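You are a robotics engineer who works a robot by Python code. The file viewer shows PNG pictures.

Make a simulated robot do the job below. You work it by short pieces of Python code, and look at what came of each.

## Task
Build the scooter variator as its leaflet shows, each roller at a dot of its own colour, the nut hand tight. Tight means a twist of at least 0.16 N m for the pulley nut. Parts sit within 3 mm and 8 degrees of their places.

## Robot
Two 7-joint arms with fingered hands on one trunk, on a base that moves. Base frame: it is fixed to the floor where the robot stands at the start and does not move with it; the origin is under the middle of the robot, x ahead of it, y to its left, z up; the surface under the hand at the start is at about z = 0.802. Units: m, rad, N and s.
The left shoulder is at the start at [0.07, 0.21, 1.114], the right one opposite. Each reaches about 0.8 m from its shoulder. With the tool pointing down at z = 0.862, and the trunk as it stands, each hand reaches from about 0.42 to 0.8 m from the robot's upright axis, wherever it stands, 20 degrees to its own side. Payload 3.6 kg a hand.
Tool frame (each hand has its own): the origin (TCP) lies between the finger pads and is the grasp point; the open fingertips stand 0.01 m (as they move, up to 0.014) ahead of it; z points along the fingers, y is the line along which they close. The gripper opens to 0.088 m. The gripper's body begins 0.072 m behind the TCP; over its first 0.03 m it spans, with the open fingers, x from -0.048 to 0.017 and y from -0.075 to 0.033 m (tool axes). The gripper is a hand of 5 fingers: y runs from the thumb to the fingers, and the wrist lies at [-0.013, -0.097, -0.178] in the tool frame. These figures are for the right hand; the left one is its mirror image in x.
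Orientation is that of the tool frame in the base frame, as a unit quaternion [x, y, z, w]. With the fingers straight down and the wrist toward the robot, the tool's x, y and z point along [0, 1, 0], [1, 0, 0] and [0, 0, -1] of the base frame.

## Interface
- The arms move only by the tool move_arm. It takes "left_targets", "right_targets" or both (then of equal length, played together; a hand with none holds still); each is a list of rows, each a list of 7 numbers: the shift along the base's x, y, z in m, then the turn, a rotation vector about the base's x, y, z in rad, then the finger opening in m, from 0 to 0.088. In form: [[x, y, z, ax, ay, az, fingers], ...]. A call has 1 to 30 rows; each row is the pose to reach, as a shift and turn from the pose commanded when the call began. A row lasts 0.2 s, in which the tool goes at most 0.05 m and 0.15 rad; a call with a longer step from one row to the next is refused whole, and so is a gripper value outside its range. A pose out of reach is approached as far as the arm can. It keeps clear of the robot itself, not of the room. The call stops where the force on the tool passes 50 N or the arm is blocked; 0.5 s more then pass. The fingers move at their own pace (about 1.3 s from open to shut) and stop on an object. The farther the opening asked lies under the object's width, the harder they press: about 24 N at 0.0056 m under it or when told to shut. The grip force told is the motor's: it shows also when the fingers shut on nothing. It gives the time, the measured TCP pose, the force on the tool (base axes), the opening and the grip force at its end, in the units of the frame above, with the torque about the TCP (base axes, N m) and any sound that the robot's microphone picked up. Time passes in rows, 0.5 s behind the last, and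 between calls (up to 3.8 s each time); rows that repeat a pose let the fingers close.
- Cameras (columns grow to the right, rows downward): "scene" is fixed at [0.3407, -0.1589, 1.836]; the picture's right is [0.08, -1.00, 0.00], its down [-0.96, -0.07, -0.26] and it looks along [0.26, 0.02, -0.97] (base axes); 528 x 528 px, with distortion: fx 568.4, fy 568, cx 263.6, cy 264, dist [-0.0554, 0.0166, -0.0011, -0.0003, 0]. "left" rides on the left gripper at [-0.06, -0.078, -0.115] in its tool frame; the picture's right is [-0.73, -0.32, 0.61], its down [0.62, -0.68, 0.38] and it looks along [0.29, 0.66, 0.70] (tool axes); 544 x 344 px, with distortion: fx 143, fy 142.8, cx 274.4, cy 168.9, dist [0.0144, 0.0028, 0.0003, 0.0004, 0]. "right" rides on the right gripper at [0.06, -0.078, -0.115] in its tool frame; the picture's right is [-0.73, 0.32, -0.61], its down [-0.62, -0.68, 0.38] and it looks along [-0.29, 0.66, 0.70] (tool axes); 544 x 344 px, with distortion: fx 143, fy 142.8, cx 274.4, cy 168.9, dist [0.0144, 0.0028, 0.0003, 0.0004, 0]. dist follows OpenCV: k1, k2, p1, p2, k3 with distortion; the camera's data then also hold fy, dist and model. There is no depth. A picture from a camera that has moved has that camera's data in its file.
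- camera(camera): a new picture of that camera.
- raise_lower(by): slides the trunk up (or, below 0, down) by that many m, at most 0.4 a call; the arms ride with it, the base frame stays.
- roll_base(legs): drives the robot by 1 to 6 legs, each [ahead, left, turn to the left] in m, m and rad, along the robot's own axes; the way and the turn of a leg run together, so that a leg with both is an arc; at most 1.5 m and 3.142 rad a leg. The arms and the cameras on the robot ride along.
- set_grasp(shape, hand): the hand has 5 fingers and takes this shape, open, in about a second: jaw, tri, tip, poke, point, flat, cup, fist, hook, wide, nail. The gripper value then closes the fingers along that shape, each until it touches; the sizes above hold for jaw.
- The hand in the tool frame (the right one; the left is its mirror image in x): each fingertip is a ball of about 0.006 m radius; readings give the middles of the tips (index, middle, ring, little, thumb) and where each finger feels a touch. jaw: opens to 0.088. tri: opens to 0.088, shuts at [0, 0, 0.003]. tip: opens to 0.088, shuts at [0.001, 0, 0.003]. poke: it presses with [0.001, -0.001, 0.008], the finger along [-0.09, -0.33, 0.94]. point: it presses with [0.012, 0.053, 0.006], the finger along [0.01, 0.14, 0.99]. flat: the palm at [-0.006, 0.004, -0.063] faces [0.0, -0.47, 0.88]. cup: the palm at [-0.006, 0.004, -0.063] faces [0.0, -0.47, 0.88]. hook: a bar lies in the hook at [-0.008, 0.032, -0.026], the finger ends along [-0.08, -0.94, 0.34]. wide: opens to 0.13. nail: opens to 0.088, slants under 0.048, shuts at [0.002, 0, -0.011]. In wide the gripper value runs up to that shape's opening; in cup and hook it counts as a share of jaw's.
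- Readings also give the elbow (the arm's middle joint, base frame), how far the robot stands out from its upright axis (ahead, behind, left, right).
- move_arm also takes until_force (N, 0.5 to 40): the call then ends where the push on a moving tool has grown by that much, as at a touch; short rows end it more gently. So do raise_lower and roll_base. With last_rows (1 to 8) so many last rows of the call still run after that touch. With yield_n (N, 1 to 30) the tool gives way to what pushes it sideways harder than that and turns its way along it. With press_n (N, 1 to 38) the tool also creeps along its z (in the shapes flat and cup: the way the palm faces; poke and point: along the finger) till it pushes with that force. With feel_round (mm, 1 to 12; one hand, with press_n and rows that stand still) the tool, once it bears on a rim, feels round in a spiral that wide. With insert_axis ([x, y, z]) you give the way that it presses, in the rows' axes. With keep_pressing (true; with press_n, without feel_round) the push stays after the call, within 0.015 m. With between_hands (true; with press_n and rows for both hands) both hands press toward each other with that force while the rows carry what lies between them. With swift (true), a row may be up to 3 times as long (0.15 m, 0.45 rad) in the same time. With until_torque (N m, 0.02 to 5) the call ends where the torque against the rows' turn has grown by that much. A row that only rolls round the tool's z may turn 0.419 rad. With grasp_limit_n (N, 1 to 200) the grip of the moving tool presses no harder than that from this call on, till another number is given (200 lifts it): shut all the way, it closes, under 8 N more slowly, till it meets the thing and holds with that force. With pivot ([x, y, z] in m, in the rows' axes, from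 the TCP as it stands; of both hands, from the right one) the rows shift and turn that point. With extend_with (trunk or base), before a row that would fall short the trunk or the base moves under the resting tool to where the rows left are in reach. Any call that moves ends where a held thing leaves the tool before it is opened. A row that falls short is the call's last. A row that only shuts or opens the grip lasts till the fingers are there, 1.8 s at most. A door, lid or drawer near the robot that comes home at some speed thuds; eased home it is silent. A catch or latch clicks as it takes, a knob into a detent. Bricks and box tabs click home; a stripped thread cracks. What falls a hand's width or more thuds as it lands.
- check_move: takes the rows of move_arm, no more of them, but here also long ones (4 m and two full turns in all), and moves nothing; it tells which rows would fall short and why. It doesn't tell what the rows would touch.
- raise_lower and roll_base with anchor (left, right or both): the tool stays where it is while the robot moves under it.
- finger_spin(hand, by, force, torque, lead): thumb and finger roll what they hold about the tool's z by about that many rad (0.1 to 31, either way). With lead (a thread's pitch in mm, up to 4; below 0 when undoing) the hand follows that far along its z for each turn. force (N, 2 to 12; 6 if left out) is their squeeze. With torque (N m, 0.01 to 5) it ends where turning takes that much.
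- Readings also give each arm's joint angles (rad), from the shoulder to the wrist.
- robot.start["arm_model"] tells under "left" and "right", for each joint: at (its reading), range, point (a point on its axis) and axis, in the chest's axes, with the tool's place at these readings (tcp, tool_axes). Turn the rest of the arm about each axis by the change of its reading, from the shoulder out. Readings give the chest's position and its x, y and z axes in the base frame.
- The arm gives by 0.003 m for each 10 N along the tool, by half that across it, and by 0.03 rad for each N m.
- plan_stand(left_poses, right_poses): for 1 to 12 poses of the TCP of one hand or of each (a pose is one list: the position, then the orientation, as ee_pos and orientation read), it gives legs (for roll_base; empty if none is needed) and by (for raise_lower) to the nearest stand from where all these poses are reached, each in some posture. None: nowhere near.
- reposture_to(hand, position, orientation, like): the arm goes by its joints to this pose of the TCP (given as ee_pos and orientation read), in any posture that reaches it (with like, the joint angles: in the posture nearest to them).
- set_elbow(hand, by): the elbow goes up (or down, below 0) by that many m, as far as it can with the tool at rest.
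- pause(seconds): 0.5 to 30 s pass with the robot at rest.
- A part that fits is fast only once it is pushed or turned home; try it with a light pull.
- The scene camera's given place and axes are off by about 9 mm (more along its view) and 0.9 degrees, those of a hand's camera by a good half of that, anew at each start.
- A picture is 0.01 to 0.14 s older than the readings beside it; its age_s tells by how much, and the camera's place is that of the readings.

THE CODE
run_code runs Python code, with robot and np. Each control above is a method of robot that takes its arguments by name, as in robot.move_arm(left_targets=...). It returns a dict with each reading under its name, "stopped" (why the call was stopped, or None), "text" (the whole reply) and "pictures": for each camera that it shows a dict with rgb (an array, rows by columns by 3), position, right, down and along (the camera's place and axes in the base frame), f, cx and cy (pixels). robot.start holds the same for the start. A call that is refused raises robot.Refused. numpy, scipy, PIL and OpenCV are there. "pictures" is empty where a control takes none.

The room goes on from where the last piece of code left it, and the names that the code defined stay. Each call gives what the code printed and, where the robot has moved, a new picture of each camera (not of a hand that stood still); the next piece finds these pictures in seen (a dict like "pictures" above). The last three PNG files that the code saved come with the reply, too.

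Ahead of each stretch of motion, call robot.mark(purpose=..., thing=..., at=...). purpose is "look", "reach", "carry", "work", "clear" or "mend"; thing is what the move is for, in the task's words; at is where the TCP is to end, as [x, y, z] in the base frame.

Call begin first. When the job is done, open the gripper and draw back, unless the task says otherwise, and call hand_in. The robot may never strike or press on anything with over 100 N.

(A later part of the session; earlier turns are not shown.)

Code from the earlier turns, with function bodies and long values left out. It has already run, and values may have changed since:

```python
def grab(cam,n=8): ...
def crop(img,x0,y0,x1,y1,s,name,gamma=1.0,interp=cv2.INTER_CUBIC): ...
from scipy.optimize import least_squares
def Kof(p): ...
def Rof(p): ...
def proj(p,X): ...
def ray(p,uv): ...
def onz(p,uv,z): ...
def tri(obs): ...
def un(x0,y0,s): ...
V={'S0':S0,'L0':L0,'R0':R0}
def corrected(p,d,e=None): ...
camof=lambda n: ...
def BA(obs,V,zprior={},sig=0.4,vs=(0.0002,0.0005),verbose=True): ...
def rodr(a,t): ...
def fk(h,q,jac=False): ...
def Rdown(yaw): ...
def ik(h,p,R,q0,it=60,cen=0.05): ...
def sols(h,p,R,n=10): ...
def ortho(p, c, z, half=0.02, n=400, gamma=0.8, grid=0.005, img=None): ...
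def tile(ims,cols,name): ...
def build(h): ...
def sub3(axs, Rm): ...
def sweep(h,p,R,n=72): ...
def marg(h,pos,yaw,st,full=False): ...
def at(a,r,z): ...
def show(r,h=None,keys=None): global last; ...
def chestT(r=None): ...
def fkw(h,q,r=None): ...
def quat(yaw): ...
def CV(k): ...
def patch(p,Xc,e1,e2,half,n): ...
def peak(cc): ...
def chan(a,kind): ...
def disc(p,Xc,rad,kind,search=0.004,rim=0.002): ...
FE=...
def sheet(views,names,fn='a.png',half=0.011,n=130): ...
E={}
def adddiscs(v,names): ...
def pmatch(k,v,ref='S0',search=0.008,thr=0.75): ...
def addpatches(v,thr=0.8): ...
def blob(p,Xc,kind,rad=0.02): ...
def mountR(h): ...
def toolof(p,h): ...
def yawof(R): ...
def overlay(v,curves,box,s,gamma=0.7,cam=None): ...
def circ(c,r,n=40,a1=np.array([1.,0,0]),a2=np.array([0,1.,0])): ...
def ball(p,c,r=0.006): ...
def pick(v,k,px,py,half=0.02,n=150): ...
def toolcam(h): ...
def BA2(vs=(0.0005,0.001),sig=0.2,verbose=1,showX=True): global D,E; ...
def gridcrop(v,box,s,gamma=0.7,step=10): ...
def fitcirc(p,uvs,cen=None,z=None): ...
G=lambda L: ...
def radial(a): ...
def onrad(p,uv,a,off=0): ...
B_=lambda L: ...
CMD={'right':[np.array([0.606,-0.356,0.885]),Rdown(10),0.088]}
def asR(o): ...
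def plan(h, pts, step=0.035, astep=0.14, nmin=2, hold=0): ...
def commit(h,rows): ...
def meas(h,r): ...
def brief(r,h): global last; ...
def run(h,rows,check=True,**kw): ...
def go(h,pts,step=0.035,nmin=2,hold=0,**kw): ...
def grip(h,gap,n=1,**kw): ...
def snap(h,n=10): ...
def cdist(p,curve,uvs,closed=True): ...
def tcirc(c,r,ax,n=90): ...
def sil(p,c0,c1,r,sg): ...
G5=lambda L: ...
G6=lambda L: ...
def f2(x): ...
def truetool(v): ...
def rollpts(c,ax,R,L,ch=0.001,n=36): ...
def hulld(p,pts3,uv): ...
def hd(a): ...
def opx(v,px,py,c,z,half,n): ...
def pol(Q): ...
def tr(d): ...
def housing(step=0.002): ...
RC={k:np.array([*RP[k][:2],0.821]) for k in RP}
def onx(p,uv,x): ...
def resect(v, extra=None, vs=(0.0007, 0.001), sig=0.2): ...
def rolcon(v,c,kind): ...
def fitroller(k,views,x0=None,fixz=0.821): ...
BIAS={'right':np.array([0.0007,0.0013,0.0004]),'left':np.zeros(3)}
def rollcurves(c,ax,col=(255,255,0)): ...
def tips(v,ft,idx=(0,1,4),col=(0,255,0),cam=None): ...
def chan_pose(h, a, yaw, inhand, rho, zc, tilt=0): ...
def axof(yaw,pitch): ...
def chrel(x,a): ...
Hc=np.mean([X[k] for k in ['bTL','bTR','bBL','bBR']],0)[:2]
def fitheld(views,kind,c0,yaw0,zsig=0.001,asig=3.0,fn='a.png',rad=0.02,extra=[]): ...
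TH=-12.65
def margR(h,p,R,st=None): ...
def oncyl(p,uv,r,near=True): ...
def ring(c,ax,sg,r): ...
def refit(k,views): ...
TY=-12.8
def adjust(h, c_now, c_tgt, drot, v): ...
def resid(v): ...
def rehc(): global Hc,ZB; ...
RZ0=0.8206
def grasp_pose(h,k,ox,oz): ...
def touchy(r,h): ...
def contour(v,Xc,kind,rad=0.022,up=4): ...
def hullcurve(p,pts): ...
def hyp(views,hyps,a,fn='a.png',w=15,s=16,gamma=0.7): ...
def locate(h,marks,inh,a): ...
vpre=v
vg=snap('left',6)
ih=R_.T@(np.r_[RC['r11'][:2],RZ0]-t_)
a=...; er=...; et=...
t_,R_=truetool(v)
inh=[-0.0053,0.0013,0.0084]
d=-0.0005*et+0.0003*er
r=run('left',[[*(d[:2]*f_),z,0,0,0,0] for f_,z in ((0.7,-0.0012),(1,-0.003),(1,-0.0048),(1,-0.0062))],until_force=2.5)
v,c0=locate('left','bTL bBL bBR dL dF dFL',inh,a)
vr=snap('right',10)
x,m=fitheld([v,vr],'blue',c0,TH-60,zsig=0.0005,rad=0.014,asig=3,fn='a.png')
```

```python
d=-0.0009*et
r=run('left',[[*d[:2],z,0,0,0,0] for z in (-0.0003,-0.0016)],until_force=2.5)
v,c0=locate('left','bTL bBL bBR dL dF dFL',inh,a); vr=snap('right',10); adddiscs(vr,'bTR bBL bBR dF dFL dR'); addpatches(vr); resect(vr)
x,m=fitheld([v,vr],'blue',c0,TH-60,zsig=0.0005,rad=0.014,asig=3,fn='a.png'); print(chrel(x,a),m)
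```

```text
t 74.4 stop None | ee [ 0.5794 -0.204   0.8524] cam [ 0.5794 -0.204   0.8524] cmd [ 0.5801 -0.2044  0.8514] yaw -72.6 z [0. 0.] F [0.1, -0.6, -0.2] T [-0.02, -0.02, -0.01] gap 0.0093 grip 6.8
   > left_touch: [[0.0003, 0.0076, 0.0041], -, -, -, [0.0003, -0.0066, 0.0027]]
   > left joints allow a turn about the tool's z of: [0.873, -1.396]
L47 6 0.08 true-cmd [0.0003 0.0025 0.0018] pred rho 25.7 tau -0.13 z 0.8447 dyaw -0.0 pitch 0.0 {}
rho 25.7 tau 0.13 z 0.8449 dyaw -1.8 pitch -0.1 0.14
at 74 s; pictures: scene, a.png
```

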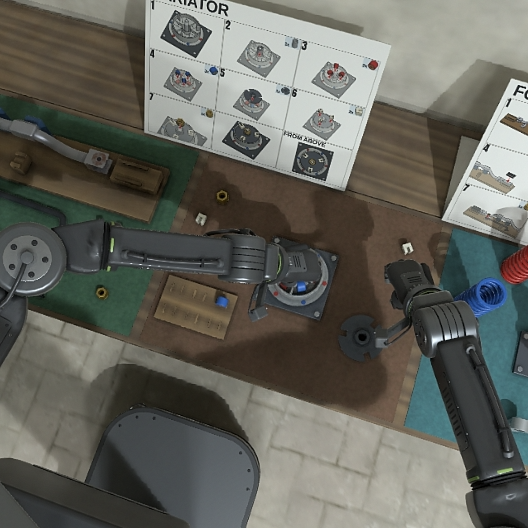

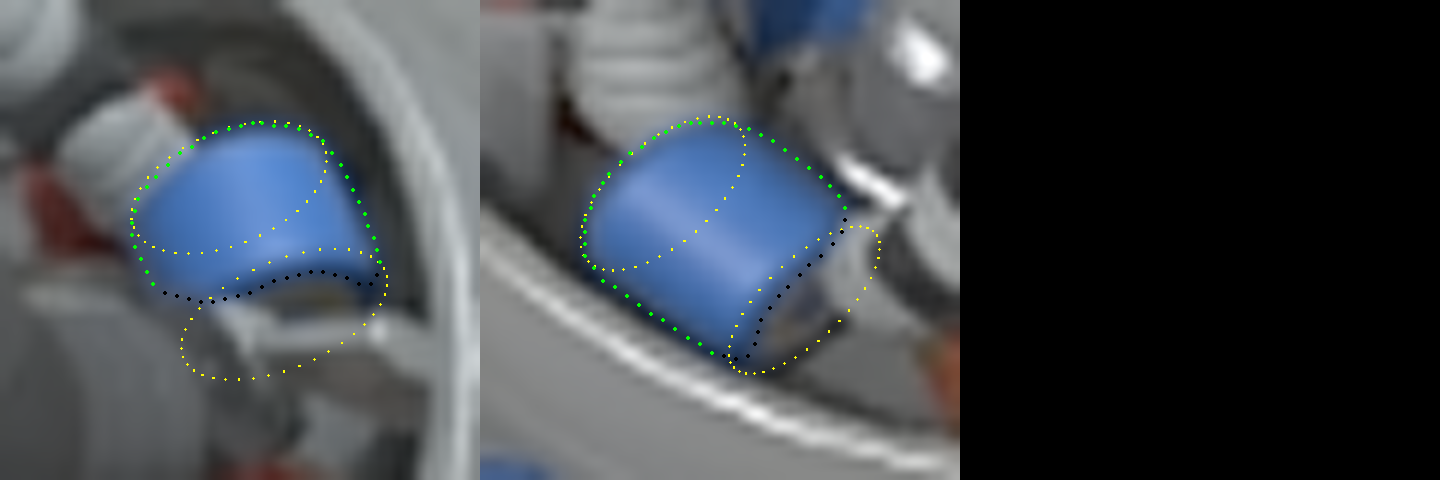

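```python
robot.mark(purpose='clear',thing='blue roller',at=[0.655,0.075,0.92])
r=grip('left',0.016)
p0,R0_,_=CMD['left']
rows=plan('left',[(p0+[0,0,0.02],R0_,0.016),(p0+[0.002,0.02,0.048],-74,0.02),(np.array([0.625,-0.04,0.915]),-88,0.026),(np.array([0.655,0.075,0.92]),-100,0.028)],step=0.04); print(len(rows))
r=run('left',rows); print(r['left_joint angles'])
vl=snap('left'); print(vl)
vr=snap('right'); gridcrop(vr,(120,60,230,150),8).save('b.png')
BIAS['right']=np.array([0.0006,0.0012,0.0002])
tg=grasp_pose('right','r02',-0.0046,0.0058)
robot.mark(purpose='reach',thing='blue roller',at=list(tg))
rows=plan('right',[(np.array([0.55,-0.22,0.91]),3,0.025),(tg+[-0.002,-0.02,0.052],TY,0.024),(tg+[0,0,0.016],TY,0.024),(tg,TY,0.023)],step=0.038,hold=1); print(len(rows))
r=run('right',rows); print(r['right_fingertips'],r['right_joint angles'])
v=snap('right'); print(v); addpatches(v); print(resect(v),truetool(v)[0]-CMD['right'][0])
t_,R_=truetool(v); print('roller in tool',R_.T@(np.r_[RC['r02'][:2],RZ0]-t_))
x_,m=fitheld([v],'blue',np.r_[RC['r02'][:2],RZ0],TY,zsig=0.0003,rad=0.016,fn='a.png'); print('fit',R_.T@(x_[:3]-t_),x_[3:])
```

```text
t 75.8 stop None | ee [ 0.5792 -0.204   0.8528] cam [ 0.5792 -0.204   0.8528] cmd [ 0.5801 -0.2044  0.8514] yaw -72.6 z [0. 0.] F [-0.5, -1.2, 1.3] T [0.0, -0.04, 0.01] gap 0.0165 grip 0.1
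   > left_mean force: [-0.38, -0.84, 0.68]
   > left_touch: [[0.0049, 0.0166, 0.0089], -, -, -, [0.0041, -0.0155, 0.0079]]
   > left joints allow a turn about the tool's z of: [0.873, -1.396]
9
t 78.5 stop None | ee [0.6553 0.0762 0.9205] cam [0.6553 0.0762 0.9205] cmd [0.655 0.075 0.92 ] yaw -100.0 z [0.004 0.002] F [-0.5, -0.4, 0.1] T [-0.02, 0.01, -0.04] gap 0.0247 grip 0.0
   > left joints allow a turn about the tool's z of: [0.698, -2.967]
[1.574, 0.75, -1.632, 1.508, 2.066, -1.063, -0.904]
L49
11
t 81.9 stop None | ee [ 0.5404 -0.0632  0.8275] cam [ 0.5404 -0.0632  0.8275] cmd [ 0.5402 -0.0621  0.8292] yaw -12.9 z [-0.004 -0.001] F [-0.4, -0.3, 0.2] T [-0.03, -0.01, 0.01] gap 0.023 grip 0.1
   > right joints allow a turn about the tool's z of: [1.92, -1.047]
[[0.0, 0.0187, 0.0047], [-0.0072, -0.0023, -0.04], [-0.0207, -0.0061, -0.0474], [-0.0307, -0.0075, -0.0517], [-0.0002, -0.0179, 0.0018]] [1.744, 0.4, -2.136, 2.096, 0.77, -1.232, 1.967]
R51
(8, array([ 0.5,  0.4, -0.8,  0.8,  0.7,  0.5]), np.float64(0.04)) [ 0.0004  0.0005 -0.0011]
roller in tool [-0.0039 -0.0004  0.0075]
fit [-0.0038 -0.0009  0.0075] [-13.2815  -0.4038  -0.314 ]
at 82 s; pictures: scene, right, left, b.png, a.png
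```

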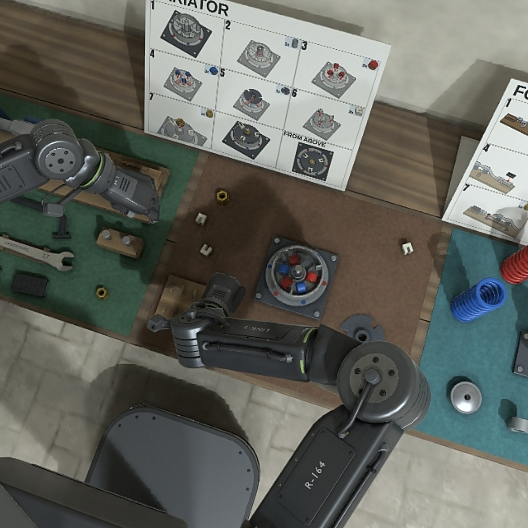

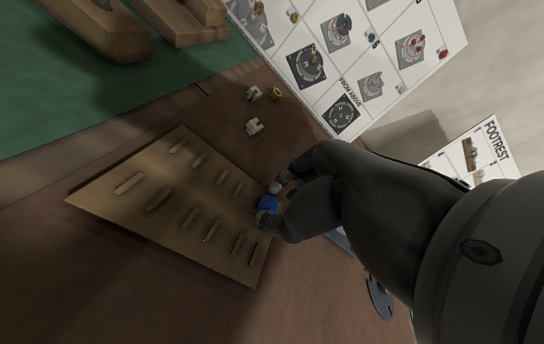

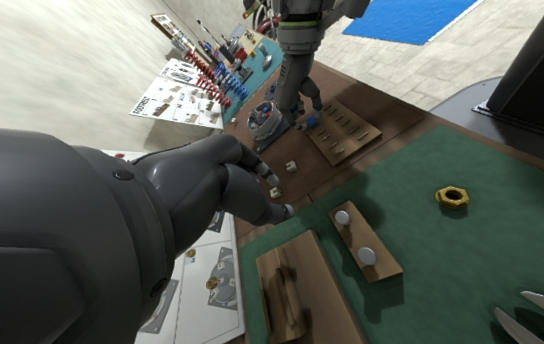

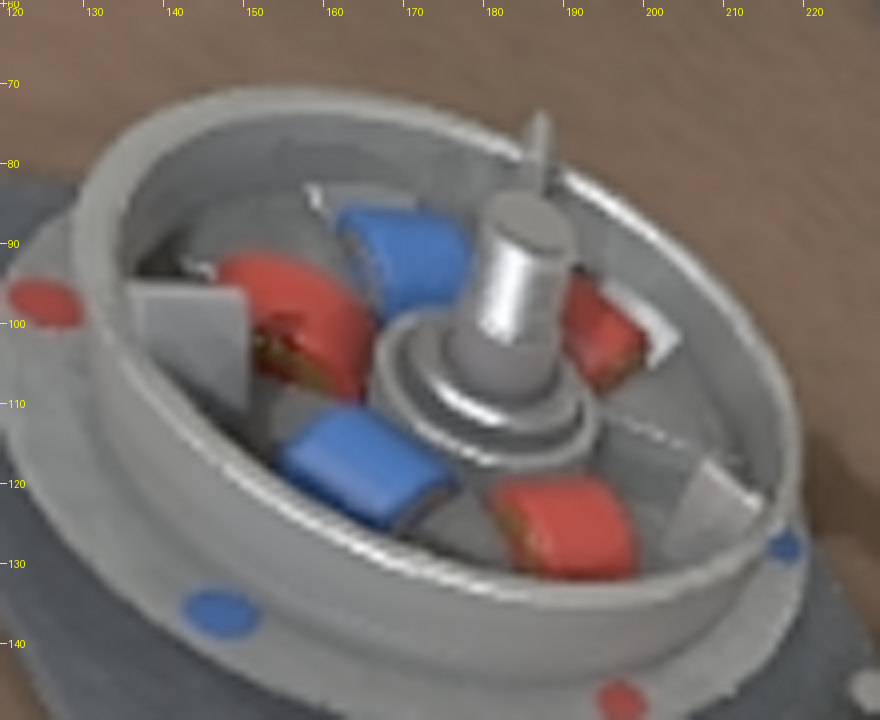

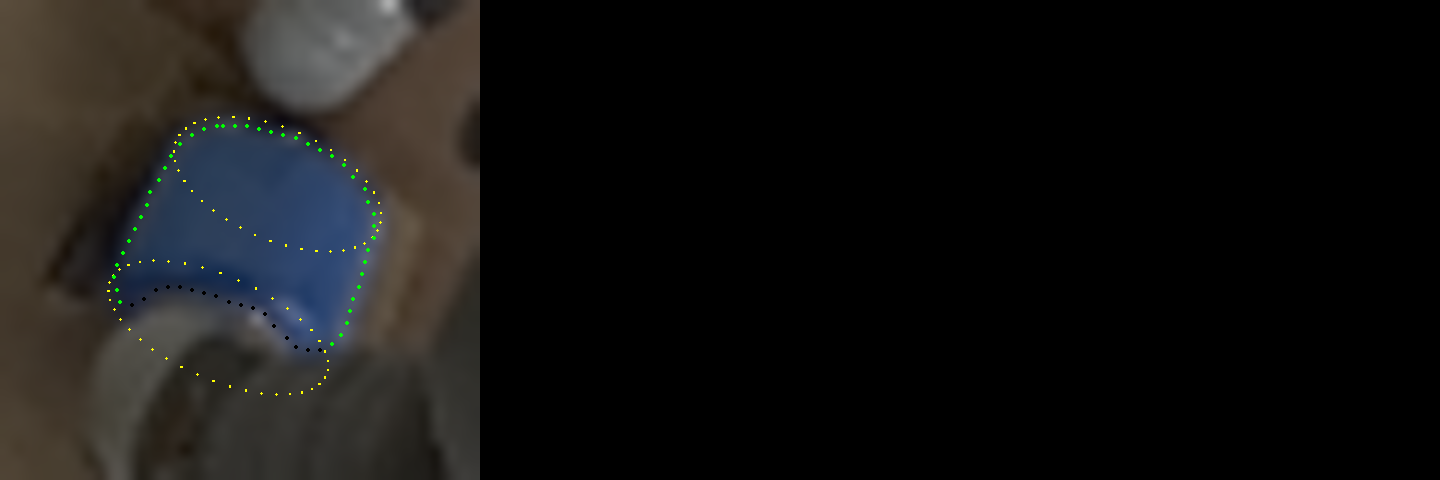

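```python
vpre=v
d=0.0005*hd(TY+90)+[0,0,0.001]
r=run('right',[[*d,0,0,0,0.020],[*d,0,0,0,0.0]],check=False,grasp_limit_n=6); print(r['right_fingertips']); vg=snap('right',6)
addpatches(vg); resect(vg); t_,R_=truetool(vg); ih=R_.T@(np.r_[RC['r02'][:2],RZ0]-t_); print('roller in tool',ih)
if 0.006<r['right_finger_gap']<0.0145:
    tc_=touchy(r,'right'); a=TH+330; er,et=radial(a); inh=[-0.0044,(tc_[0][1]+tc_[4][1])/2,0.0085]; print(inh)
    BIAS['right']=np.array([0.0006,0.0011,0.0002])
    ph,Rh=chan_pose('right',a,TH+60,inh,0.0255,0.852,7)
    robot.mark(purpose='carry',thing='blue roller',at=list(ph+[0,0,-0.006]))
    p0=CMD['right'][0]
    rows=plan('right',[(p0+[0,0,0.02],TY,0),(p0+[0.022,-0.04,0.066],4,0),(np.array([0.602,-0.185,0.906]),35,0),(ph+[0,0,0.024],Rh,0),(ph,Rh,0)],step=0.03,hold=1); print(len(rows))
    r=run('right',rows); print(r['right_fingertips'],r['right_joint angles'])
    v=snap('right'); vl=snap('left',16); print(v,vl)
    tile([gridcrop(v,(225,160,305,240),9),gridcrop(vl,(240,90,300,150),12)],2,'a.png')
    tile([crop(V[k]['f32'],250,183,290,223,12,None,0.55) for k in [vpre,vg,v]],3,'b.png')
    sheet([v,vl],list(FE),'c.png')
```

```text
t 83.1 stop None | ee [ 0.5403 -0.0623  0.8299] cam [ 0.5403 -0.0623  0.8299] cmd [ 0.5403 -0.0616  0.8302] yaw -12.9 z [-0.004 -0.001] F [0.4, 0.4, 0.5] T [0.0, -0.02, 0.0] gap 0.0108 grip 6.2
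   > right_touch: [[-0.0005, 0.0064, 0.0034], -, -, -, [0.0006, -0.0084, 0.0021]]
   > right joints allow a turn about the tool's z of: [1.92, -1.047]
[[0.001, 0.0102, 0.0045], [-0.0071, -0.0031, -0.0411], [-0.0202, -0.0066, -0.0481], [-0.03, -0.0073, -0.054], [0.0004, -0.0133, 0.0018]]
roller in tool [-0.0048 -0.0002  0.0088]
[-0.0044, -0.0009999999999999996, 0.0085]
13
t 86.7 stop None | ee [ 0.617  -0.2116  0.8579] cam [ 0.617  -0.2116  0.8579] cmd [ 0.6152 -0.2111  0.8597] yaw 47.2 z [ 0.087 -0.085] F [0.0, 0.5, -0.5] T [0.0, 0.0, 0.01] gap 0.0083 grip 6.1
   > right_touch: [[0.0004, 0.007, 0.0045], -, -, -, [0.0006, -0.0075, 0.0029]]
   > right joints allow a turn about the tool's z of: [0.0, -1.222]
[[0.0017, 0.0104, 0.0041], [-0.0063, -0.0021, -0.0486], [-0.0215, -0.0046, -0.0549], [-0.0303, -0.0051, -0.0591], [0.0007, -0.0114, 0.003]] [1.731, 0.831, -2.044, 1.656, 1.766, -0.56, -0.382]
R53 L54
at 87 s; pictures: scene, right, a.png, b.png, c.png
```

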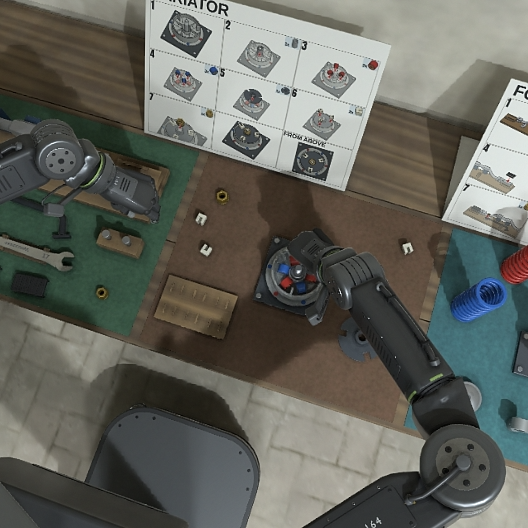

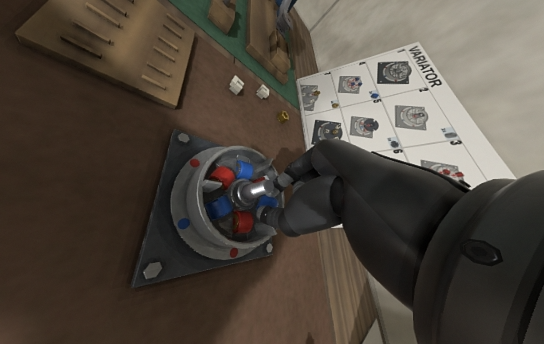

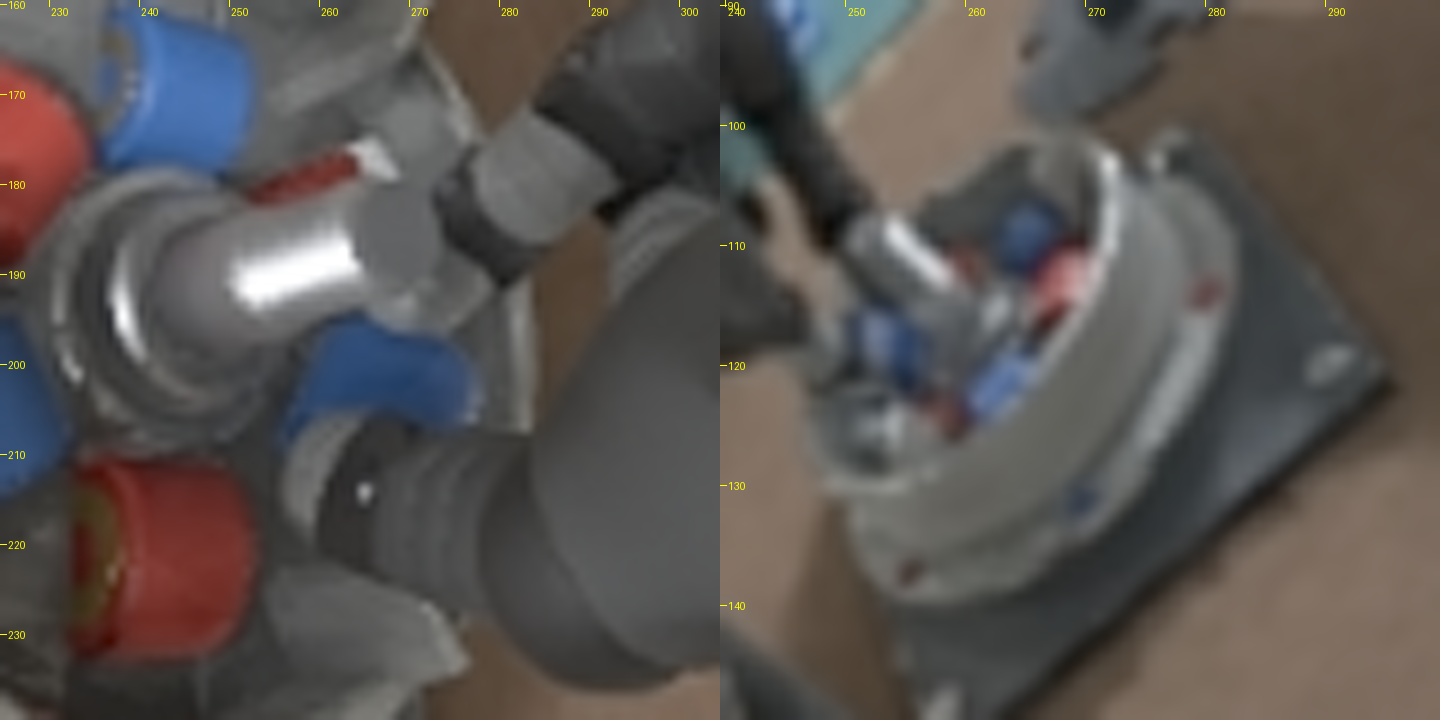

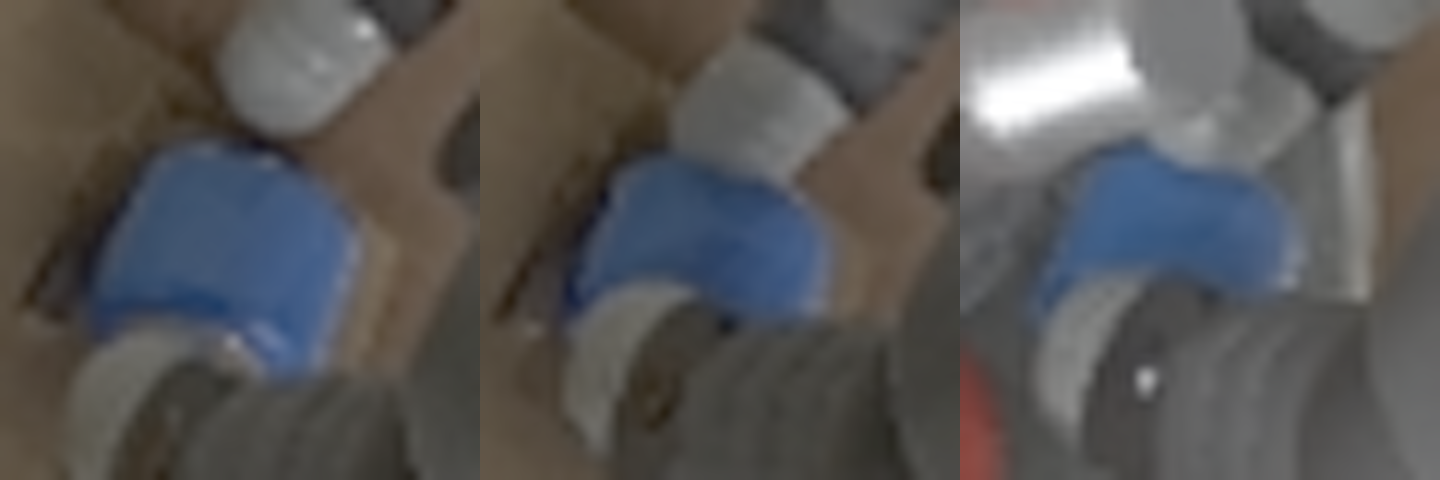

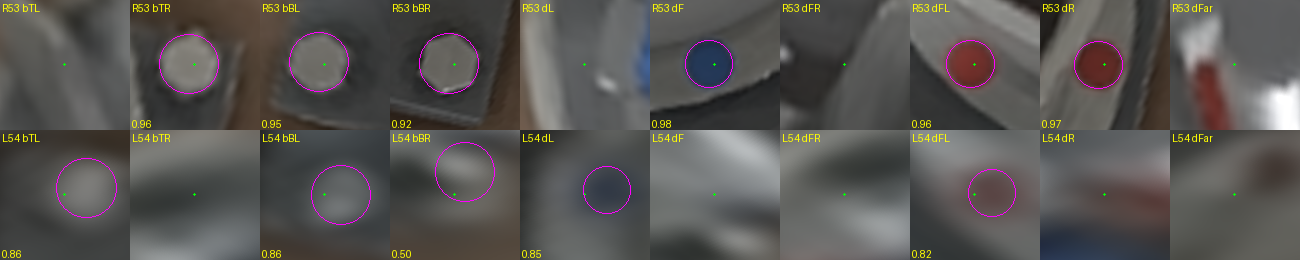

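```python
adddiscs(v,'bTR bBL bBR dR dF dFL'); addpatches(v)
print(resect(v),'true-cmd',truetool(v)[0]-CMD['right'][0]); print(resid(v))
inh=[-0.0044,-0.0003,0.0087]
t_,R_=truetool(v); c0=t_+R_@inh; print('pred',chrel(np.r_[c0,yawof(R_),np.degrees(R_[2,1])],a))
for i in (0,4):
    q=t_+R_@np.array(r['right_fingertips'][i]); print('tip',i,chrel(np.r_[q,0,0],a))
for k in (vpre,vg):
    t2,R2_=truetool(k); x_,m=fitheld([k],'blue',np.r_[RC['r02'][:2],RZ0],TY,zsig=0.0003,rad=0.015,fn=None); print(k,R2_.T@(x_[:3]-t2),x_[3:])
x,m=fitheld([v],'blue',c0,TH+60,zsig=0.0005,rad=0.014,asig=3,fn='a.png'); print(chrel(x,a),m,R_.T@(x[:3]-t_),x[5:])
```

```text
(15, array([-0.3, -0.9,  0.3,  0.2, -0.3,  0.5]), np.float64(0.08)) true-cmd [ 0.0013  0.0008 -0.0009]
{'bTR': (-0.14, -0.01), 'bBL': (-0.21, 0.18), 'bBR': (-0.0, 0.02), 'dF': (0.01, 0.01), 'dFL': (0.08, -0.07), 'dR': (0.1, 0.02)}
pred rho 26.3 tau 0.86 z 0.8507 dyaw -0.3 pitch -0.2
tip 0 rho 19.7 tau 11.61 z 0.8544 dyaw -47.4 pitch 0.0
tip 4 rho 20.5 tau -10.19 z 0.8557 dyaw -47.4 pitch 0.0
R51 [-0.0038 -0.0009  0.0075] [-13.2815  -0.4039  -0.314 ]
R52 [-0.0041 -0.0015  0.0088] [-12.518    0.5709  -0.2225]
rho 24.4 tau 0.18 z 0.8507 dyaw 0.6 pitch 0.1 0.09 [-0.0025 -0.001   0.0085] [-0.4145]
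at 87 s; pictures: a.png
```

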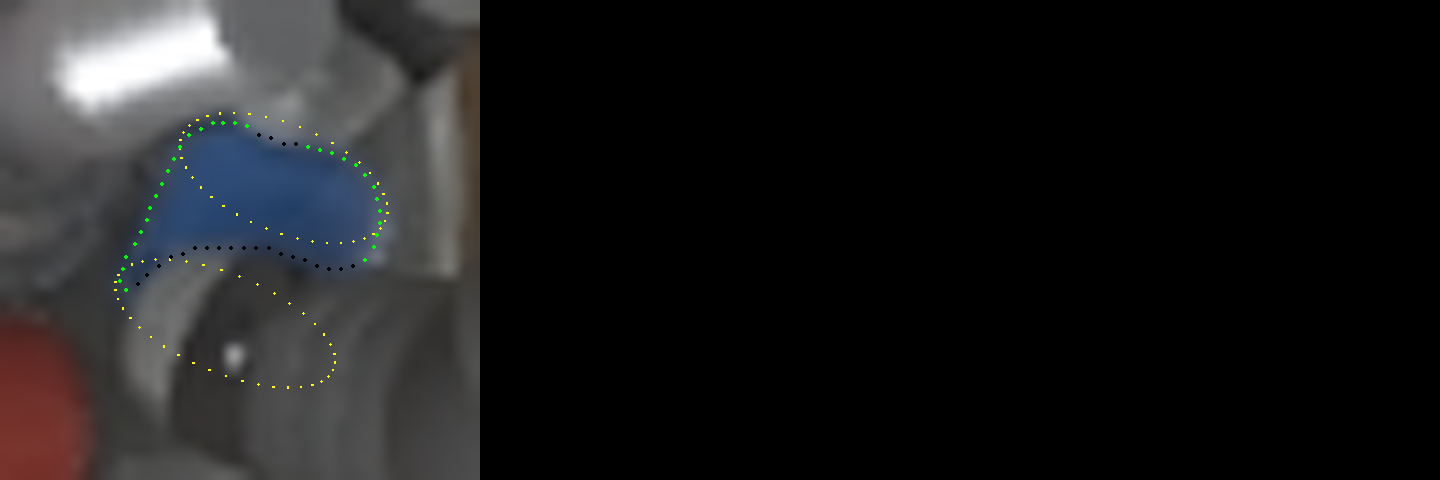

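```python
inh=[-0.003,-0.0005,0.0093]
d=-0.0005*et+0.0005*er
robot.mark(purpose='carry',thing='blue roller into its channel',at=list(CMD['right'][0]+d+[0,0,-0.005]))
r=run('right',[[*(d[:2]*f_),z,0,0,0,0] for f_,z in ((0.7,-0.0012),(1,-0.003),(1,-0.0052))],until_force=2.5); print(r['right_fingertips'])
v,c0=locate('right','bTR bBL bBR dR dF dFL',inh,a)
x,m=fitheld([v],'blue',c0,TH+60,zsig=0.0005,rad=0.014,asig=3,fn=None); print(chrel(x,a),m)
tile([crop(V[k]['f32'],250,183,290,223,12,None,0.55) for k in ['R53',v]],3,'b.png')
```

```text
t 87.9 stop None | ee [ 0.6142 -0.2122  0.8532] cam [ 0.6142 -0.2122  0.8532] cmd [ 0.6152 -0.2118  0.8545] yaw 47.2 z [ 0.087 -0.085] F [0.4, -0.4, 0.1] T [0.01, -0.03, -0.04] gap 0.0083 grip 5.7
   > right_touch: [[0.0007, 0.0069, 0.0041], -, -, -, [0.0012, -0.0072, 0.0032]]
   > right joints allow a turn about the tool's z of: [0.0, -1.222]
[[0.0017, 0.0104, 0.0041], [-0.0063, -0.0021, -0.0486], [-0.0215, -0.0046, -0.0549], [-0.0303, -0.0051, -0.0591], [0.0007, -0.0114, 0.003]]
R55 16 0.09 true-cmd [ 0.0007  0.0012 -0.0008] pred rho 24.7 tau 0.13 z 0.8449 dyaw -0.2 pitch -0.2 {}
rho 24.6 tau -0.38 z 0.8449 dyaw 4.2 pitch 0.2 0.17
at 88 s; pictures: scene, right, b.png
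```

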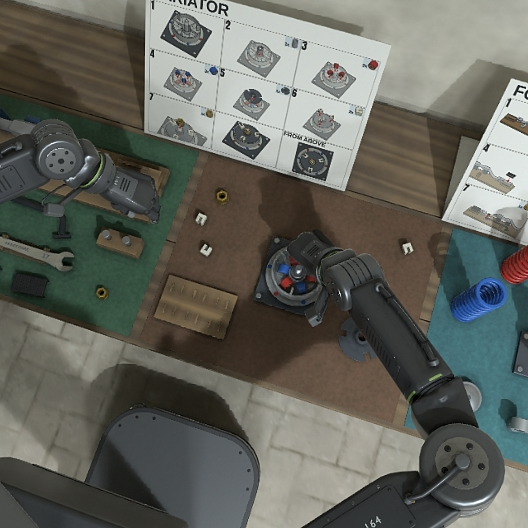

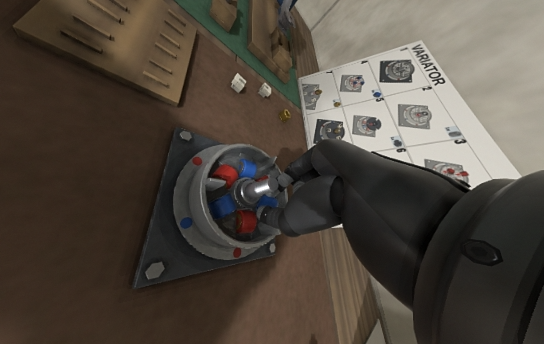

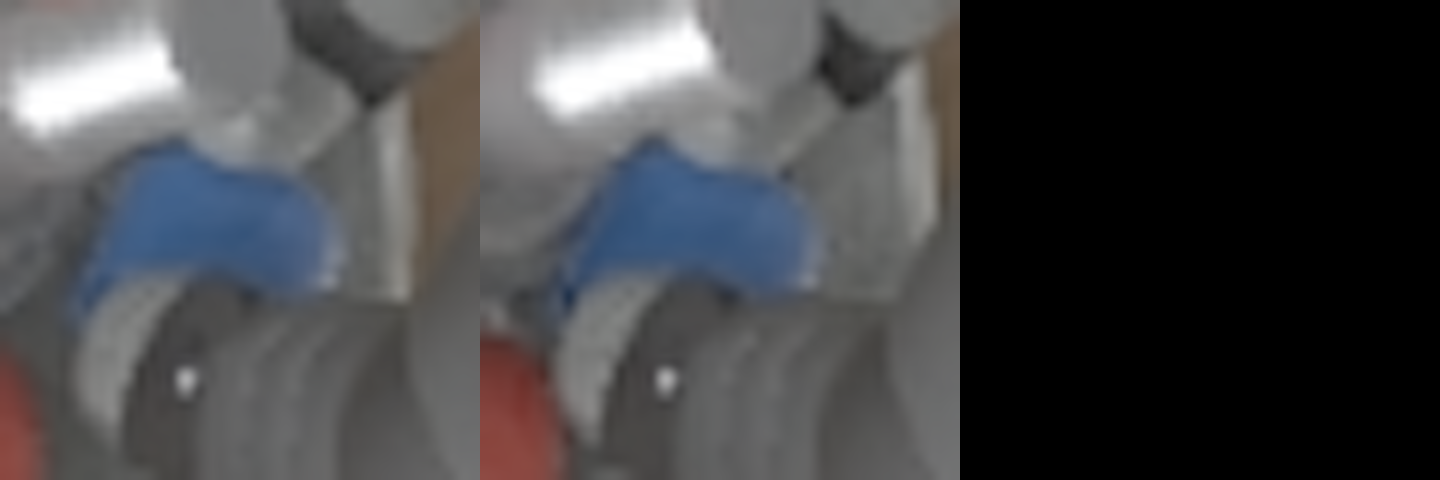

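```python
for k in ['R21','R26','L30','L37']: print(k,k in E)
pc0=np.array([0.497,-0.3235])
tile([ortho(CV(k),pc0,0.807,half=0.05,n=600,grid=0.005,gamma=0.55) for k in ['S0','R2','R26','R21','L30','L43']],3,'a.png')
tile([gridcrop('R21',(252,265,318,344),10,0.55),gridcrop('L30',(328,40,412,115),10,0.5)],2,'b.png')
```

```text
R21 True
R26 True
L30 True
L37 True
at 88 s; pictures: a.png, b.png
```

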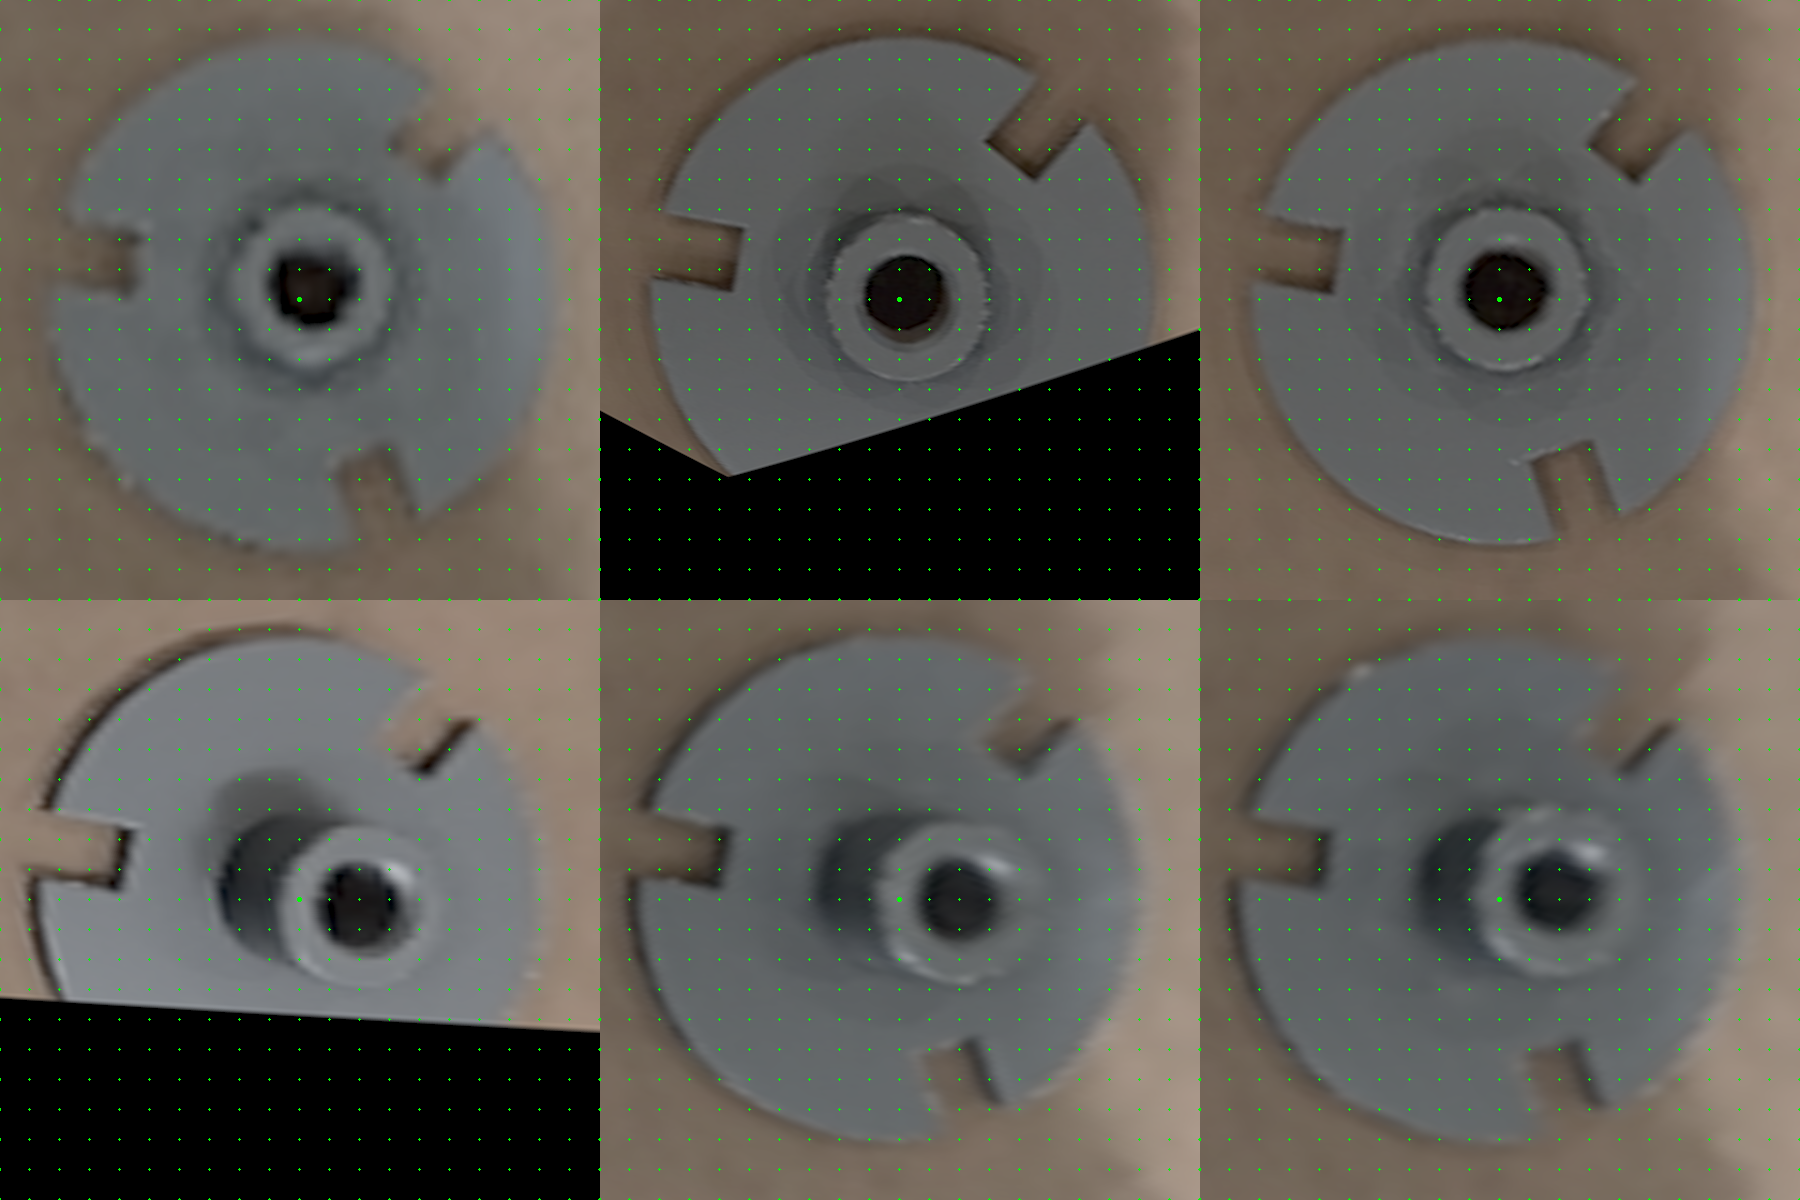

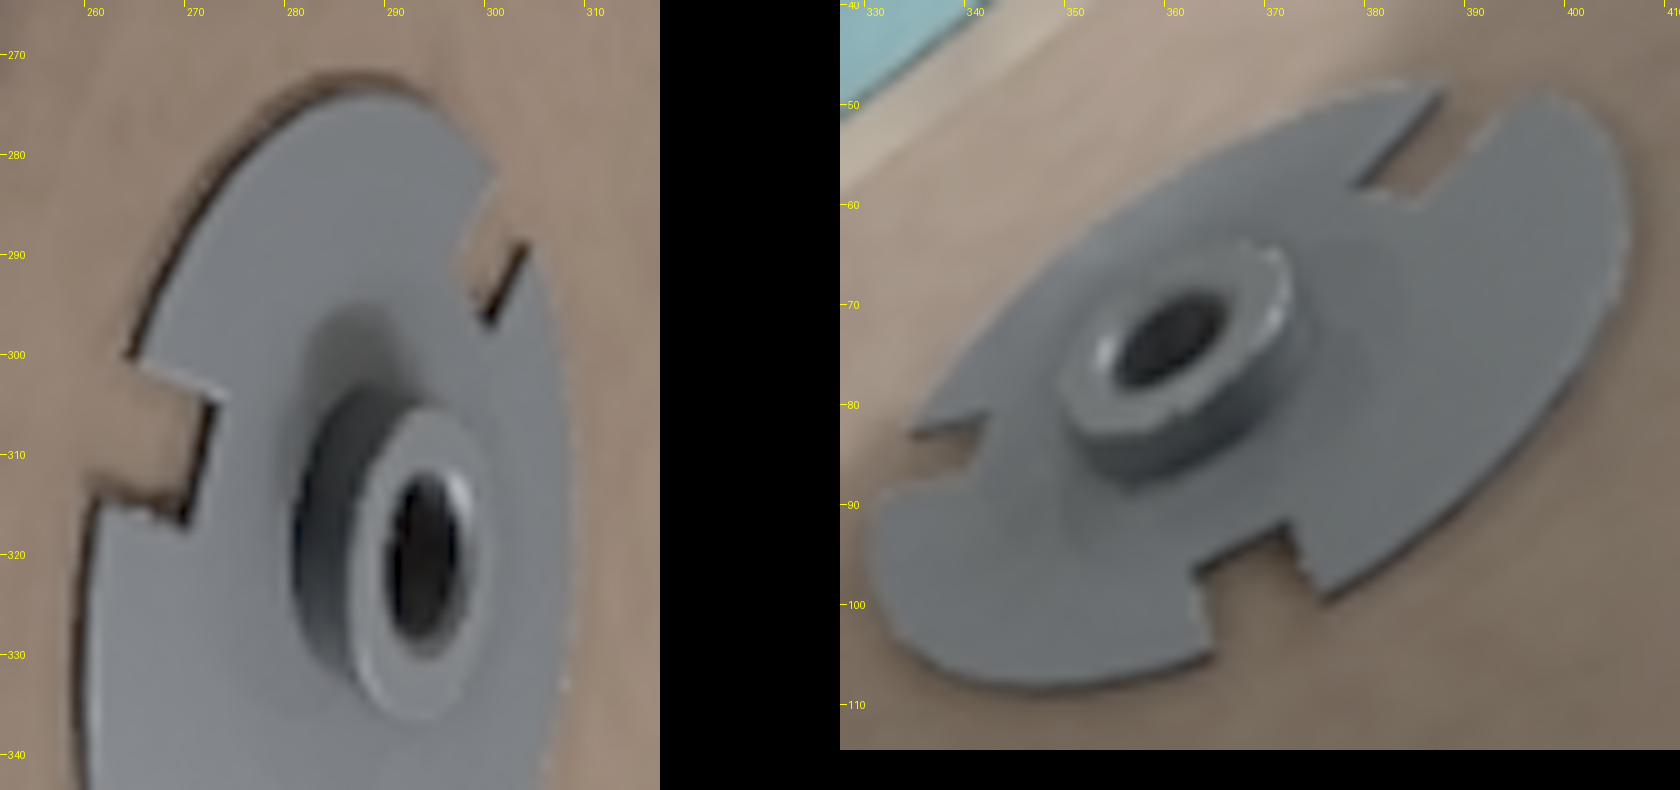

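```python
def trp(d,c=pc0,z=0.807,half=0.05,n=600):
    Q,res=tri([(CV(v),opx(v,*q,c,z,half,n)) for v,q in d.items()]); return Q,np.abs(res).max()
boss=trp({'S0':(311,283),'R2':(308,297),'R26':(306,290),'R21':(360,305),'L30':(358,302),'L43':(355,291)}); print('boss',boss)
cn=[trp({'S0':(139,234),'R2':(144,229),'R26':(144,229),'R21':(137,228),'L30':(135,229),'L43':(134,230)}),
trp({'S0':(131,293),'R2':(133,291),'R26':(133,292),'R21':(122,290),'L30':(122,289),'L43':(122,287)}),
trp({'S0':(438,183),'R2':(436,180),'R26':(436,183),'R21':(427,175),'L30':(427,177),'L43':(425,176)}),
trp({'S0':(391,444),'R26':(390,441),'L30':(376,439),'L43':(376,440)})]
for q in cn: print(q)
zp=np.mean([q[0][2] for q in cn[:3]])
o26=lambda L,z:np.array([onz(CV('R26'),opx('R26',*q,pc0,0.807,0.05,600),z)[0] for q in L])
rimp=o26([(67,212),(150,95),(300,39),(436,78),(493,130),(554,290),(500,445),(422,512),(352,540),(200,522),(90,420),(52,284)],zp)
so=least_squares(lambda x:np.linalg.norm(rimp[:,:2]-x[:2],axis=1)-x[2],[*pc0,0.042]); PC=so.x[:2]; print('zp',zp,so.x)
nc=o26([(144,229),(133,292),(389,144),(436,183),(390,441),(331,462)],zp)
for i in range(3):
    m_=(nc[2*i]+nc[2*i+1])/2; d=m_[:2]-PC; print('notch',np.degrees(np.arctan2(d[1],d[0]))%360,np.hypot(*d),np.linalg.norm(nc[2*i]-nc[2*i+1]))
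bp=o26([(225,290),(306,207),(387,290),(306,372)],boss[0][2]); print(np.linalg.norm(bp[:,:2]-bp[:,:2].mean(0),axis=1),bp.mean(0))
# sleeve top
print('sleeve top',tri([(CV('R26'),un(40,30,7)(998,545)),(CV('R21'),(242.2,193.7))]))
overlay('R26',[(circ([*Hc,z],0.011,50),c) for z,c in ((0.8455,(255,0,255)),(0.848,(0,255,255)))]+[(circ([*Hc,0.842],0.0156,50),(0,255,0))],(160,80,200,125),22).save('a.png')
```

```text
boss (array([ 0.4984, -0.3242,  0.8148]), np.float64(0.59))
(array([ 0.5086, -0.2973,  0.8056]), np.float64(0.38))
(array([ 0.4984, -0.2956,  0.8052]), np.float64(0.49))
(array([ 0.5171, -0.3467,  0.8052]), np.float64(0.45))
(array([ 0.4732, -0.339 ,  0.8047]), np.float64(0.23))
zp 0.8053525208468479 [ 0.4984 -0.3242  0.0421]
notch 79.21375624086392 0.028195589458944157 0.010741051452764853
notch 319.6530622306311 0.02829935454551501 0.010257453547908694
notch 199.6835990391427 0.028465475563333818 0.01051813977059297
[0.013  0.0133 0.013  0.0132] [ 0.4981 -0.3242  0.8148]
sleeve top (array([ 0.6015, -0.1979,  0.842 ]), [array([-0.09,  0.03]), array([ 0.07, -0.09])])
at 88 s; pictures: a.png
```

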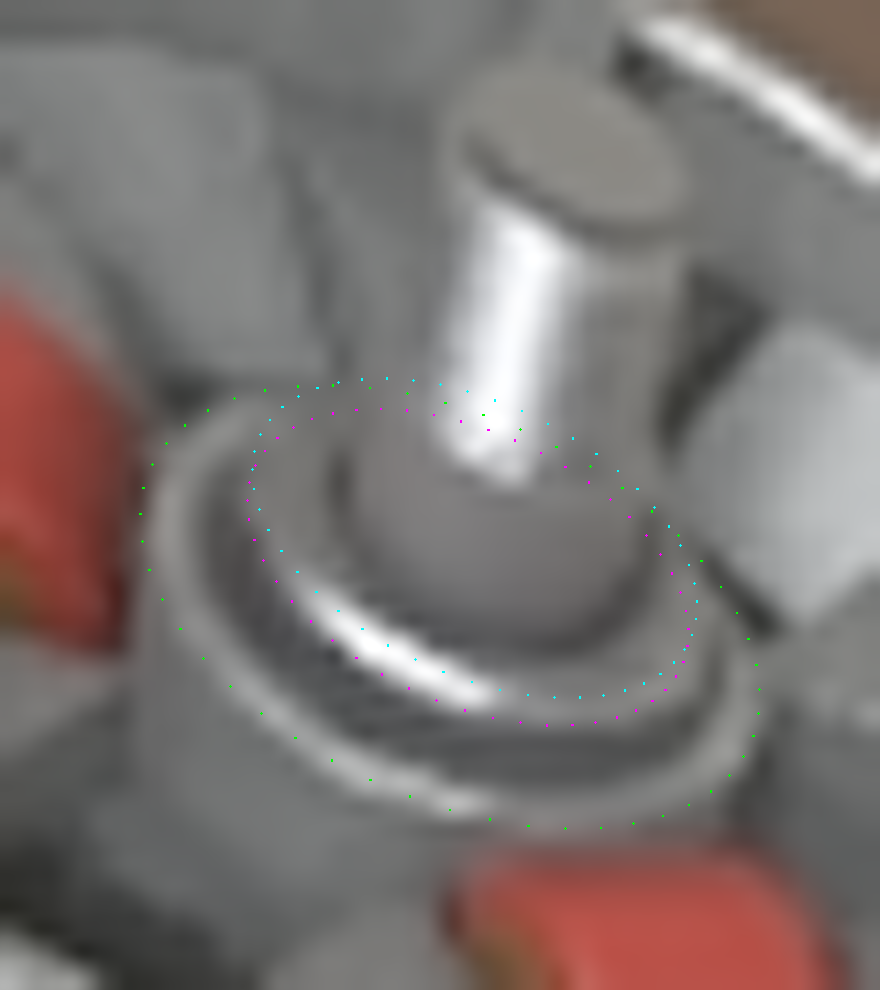

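```python
robot.mark(purpose='clear',thing='blue roller',at=list(CMD['right'][0]+[0,0,0.04]))
r=grip('right',0.015)
PY=49.5; BIAS['right']=np.array([0.0007,0.0011,-0.0003])
tgp=np.r_[PC,0.8135]+0.0008*hd(PY)+0.0003*hd(PY+90)-BIAS['right']
robot.mark(purpose='reach',thing='ramp plate',at=list(tgp))
p0,R0_,_=CMD['right']
rows=plan('right',[(p0+[0,0,0.02],R0_,0.015),(p0+[-0.002,-0.018,0.044],48,0.022),(np.array([0.545,-0.30,0.89]),PY,0.04),(tgp+[0,0,0.04],PY,0.05)],step=0.035); print(len(rows))
r=run('right',rows); print(r['right_joint angles'])
r=robot.set_grasp(shape='tri',hand='right'); CMD['right'][2]=0.088; brief(r,'right'); print(r['right_fingertips'])
v=snap('right'); vl=snap('left',10); V['S60']=grab('scene',8); print(v,vl)
crop(V['S60']['f32'],255,232,340,317,11,'a.png',0.7); gridcrop(v,(150,60,340,270),5).save('b.png'); sheet([v],list(FE),'c.png')
```

```text
t 89.7 stop None | ee [ 0.6145 -0.2125  0.8535] cam [ 0.6145 -0.2125  0.8535] cmd [ 0.6152 -0.2118  0.8545] yaw 47.2 z [ 0.087 -0.085] F [0.7, -0.6, 1.9] T [0.0, 0.0, -0.02] gap 0.0184 grip 0.0
   > right_mean force: [0.59, -0.3, 0.27]
   > right_touch: [[0.0049, 0.0164, 0.0094], -, -, -, [0.0026, -0.0187, 0.0094]]
   > right joints allow a turn about the tool's z of: [0.0, -1.222]
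7
t 91.8 stop None | ee [ 0.4983 -0.3242  0.8549] cam [ 0.4983 -0.3242  0.8549] cmd [ 0.498  -0.3245  0.8538] yaw 49.5 z [0.004 0.005] F [0.0, 0.2, -0.6] T [-0.01, 0.02, 0.0] gap 0.0483 grip 0.2
   > right joints allow a turn about the tool's z of: [2.793, -1.222]
[1.635, 1.295, -1.918, 1.766, 2.044, -0.798, -0.888]
t 92.7 stop None | ee [ 0.498  -0.3241  0.855 ] cam [ 0.498  -0.3241  0.855 ] cmd [ 0.498  -0.3245  0.8538] yaw 49.5 z [0.002 0.006] F [0.4, 0.7, 0.1] T [0.04, -0.01, 0.03] gap 0.0844 grip 0.0
[[0.0067, 0.0488, 0.0032], [-0.0085, 0.0448, 0.0045], [-0.0207, -0.0063, -0.046], [-0.0309, -0.0067, -0.0519], [0.0007, -0.05, 0.0009]]
R56 L57
at 93 s; pictures: scene, right, a.png, b.png, c.png
```

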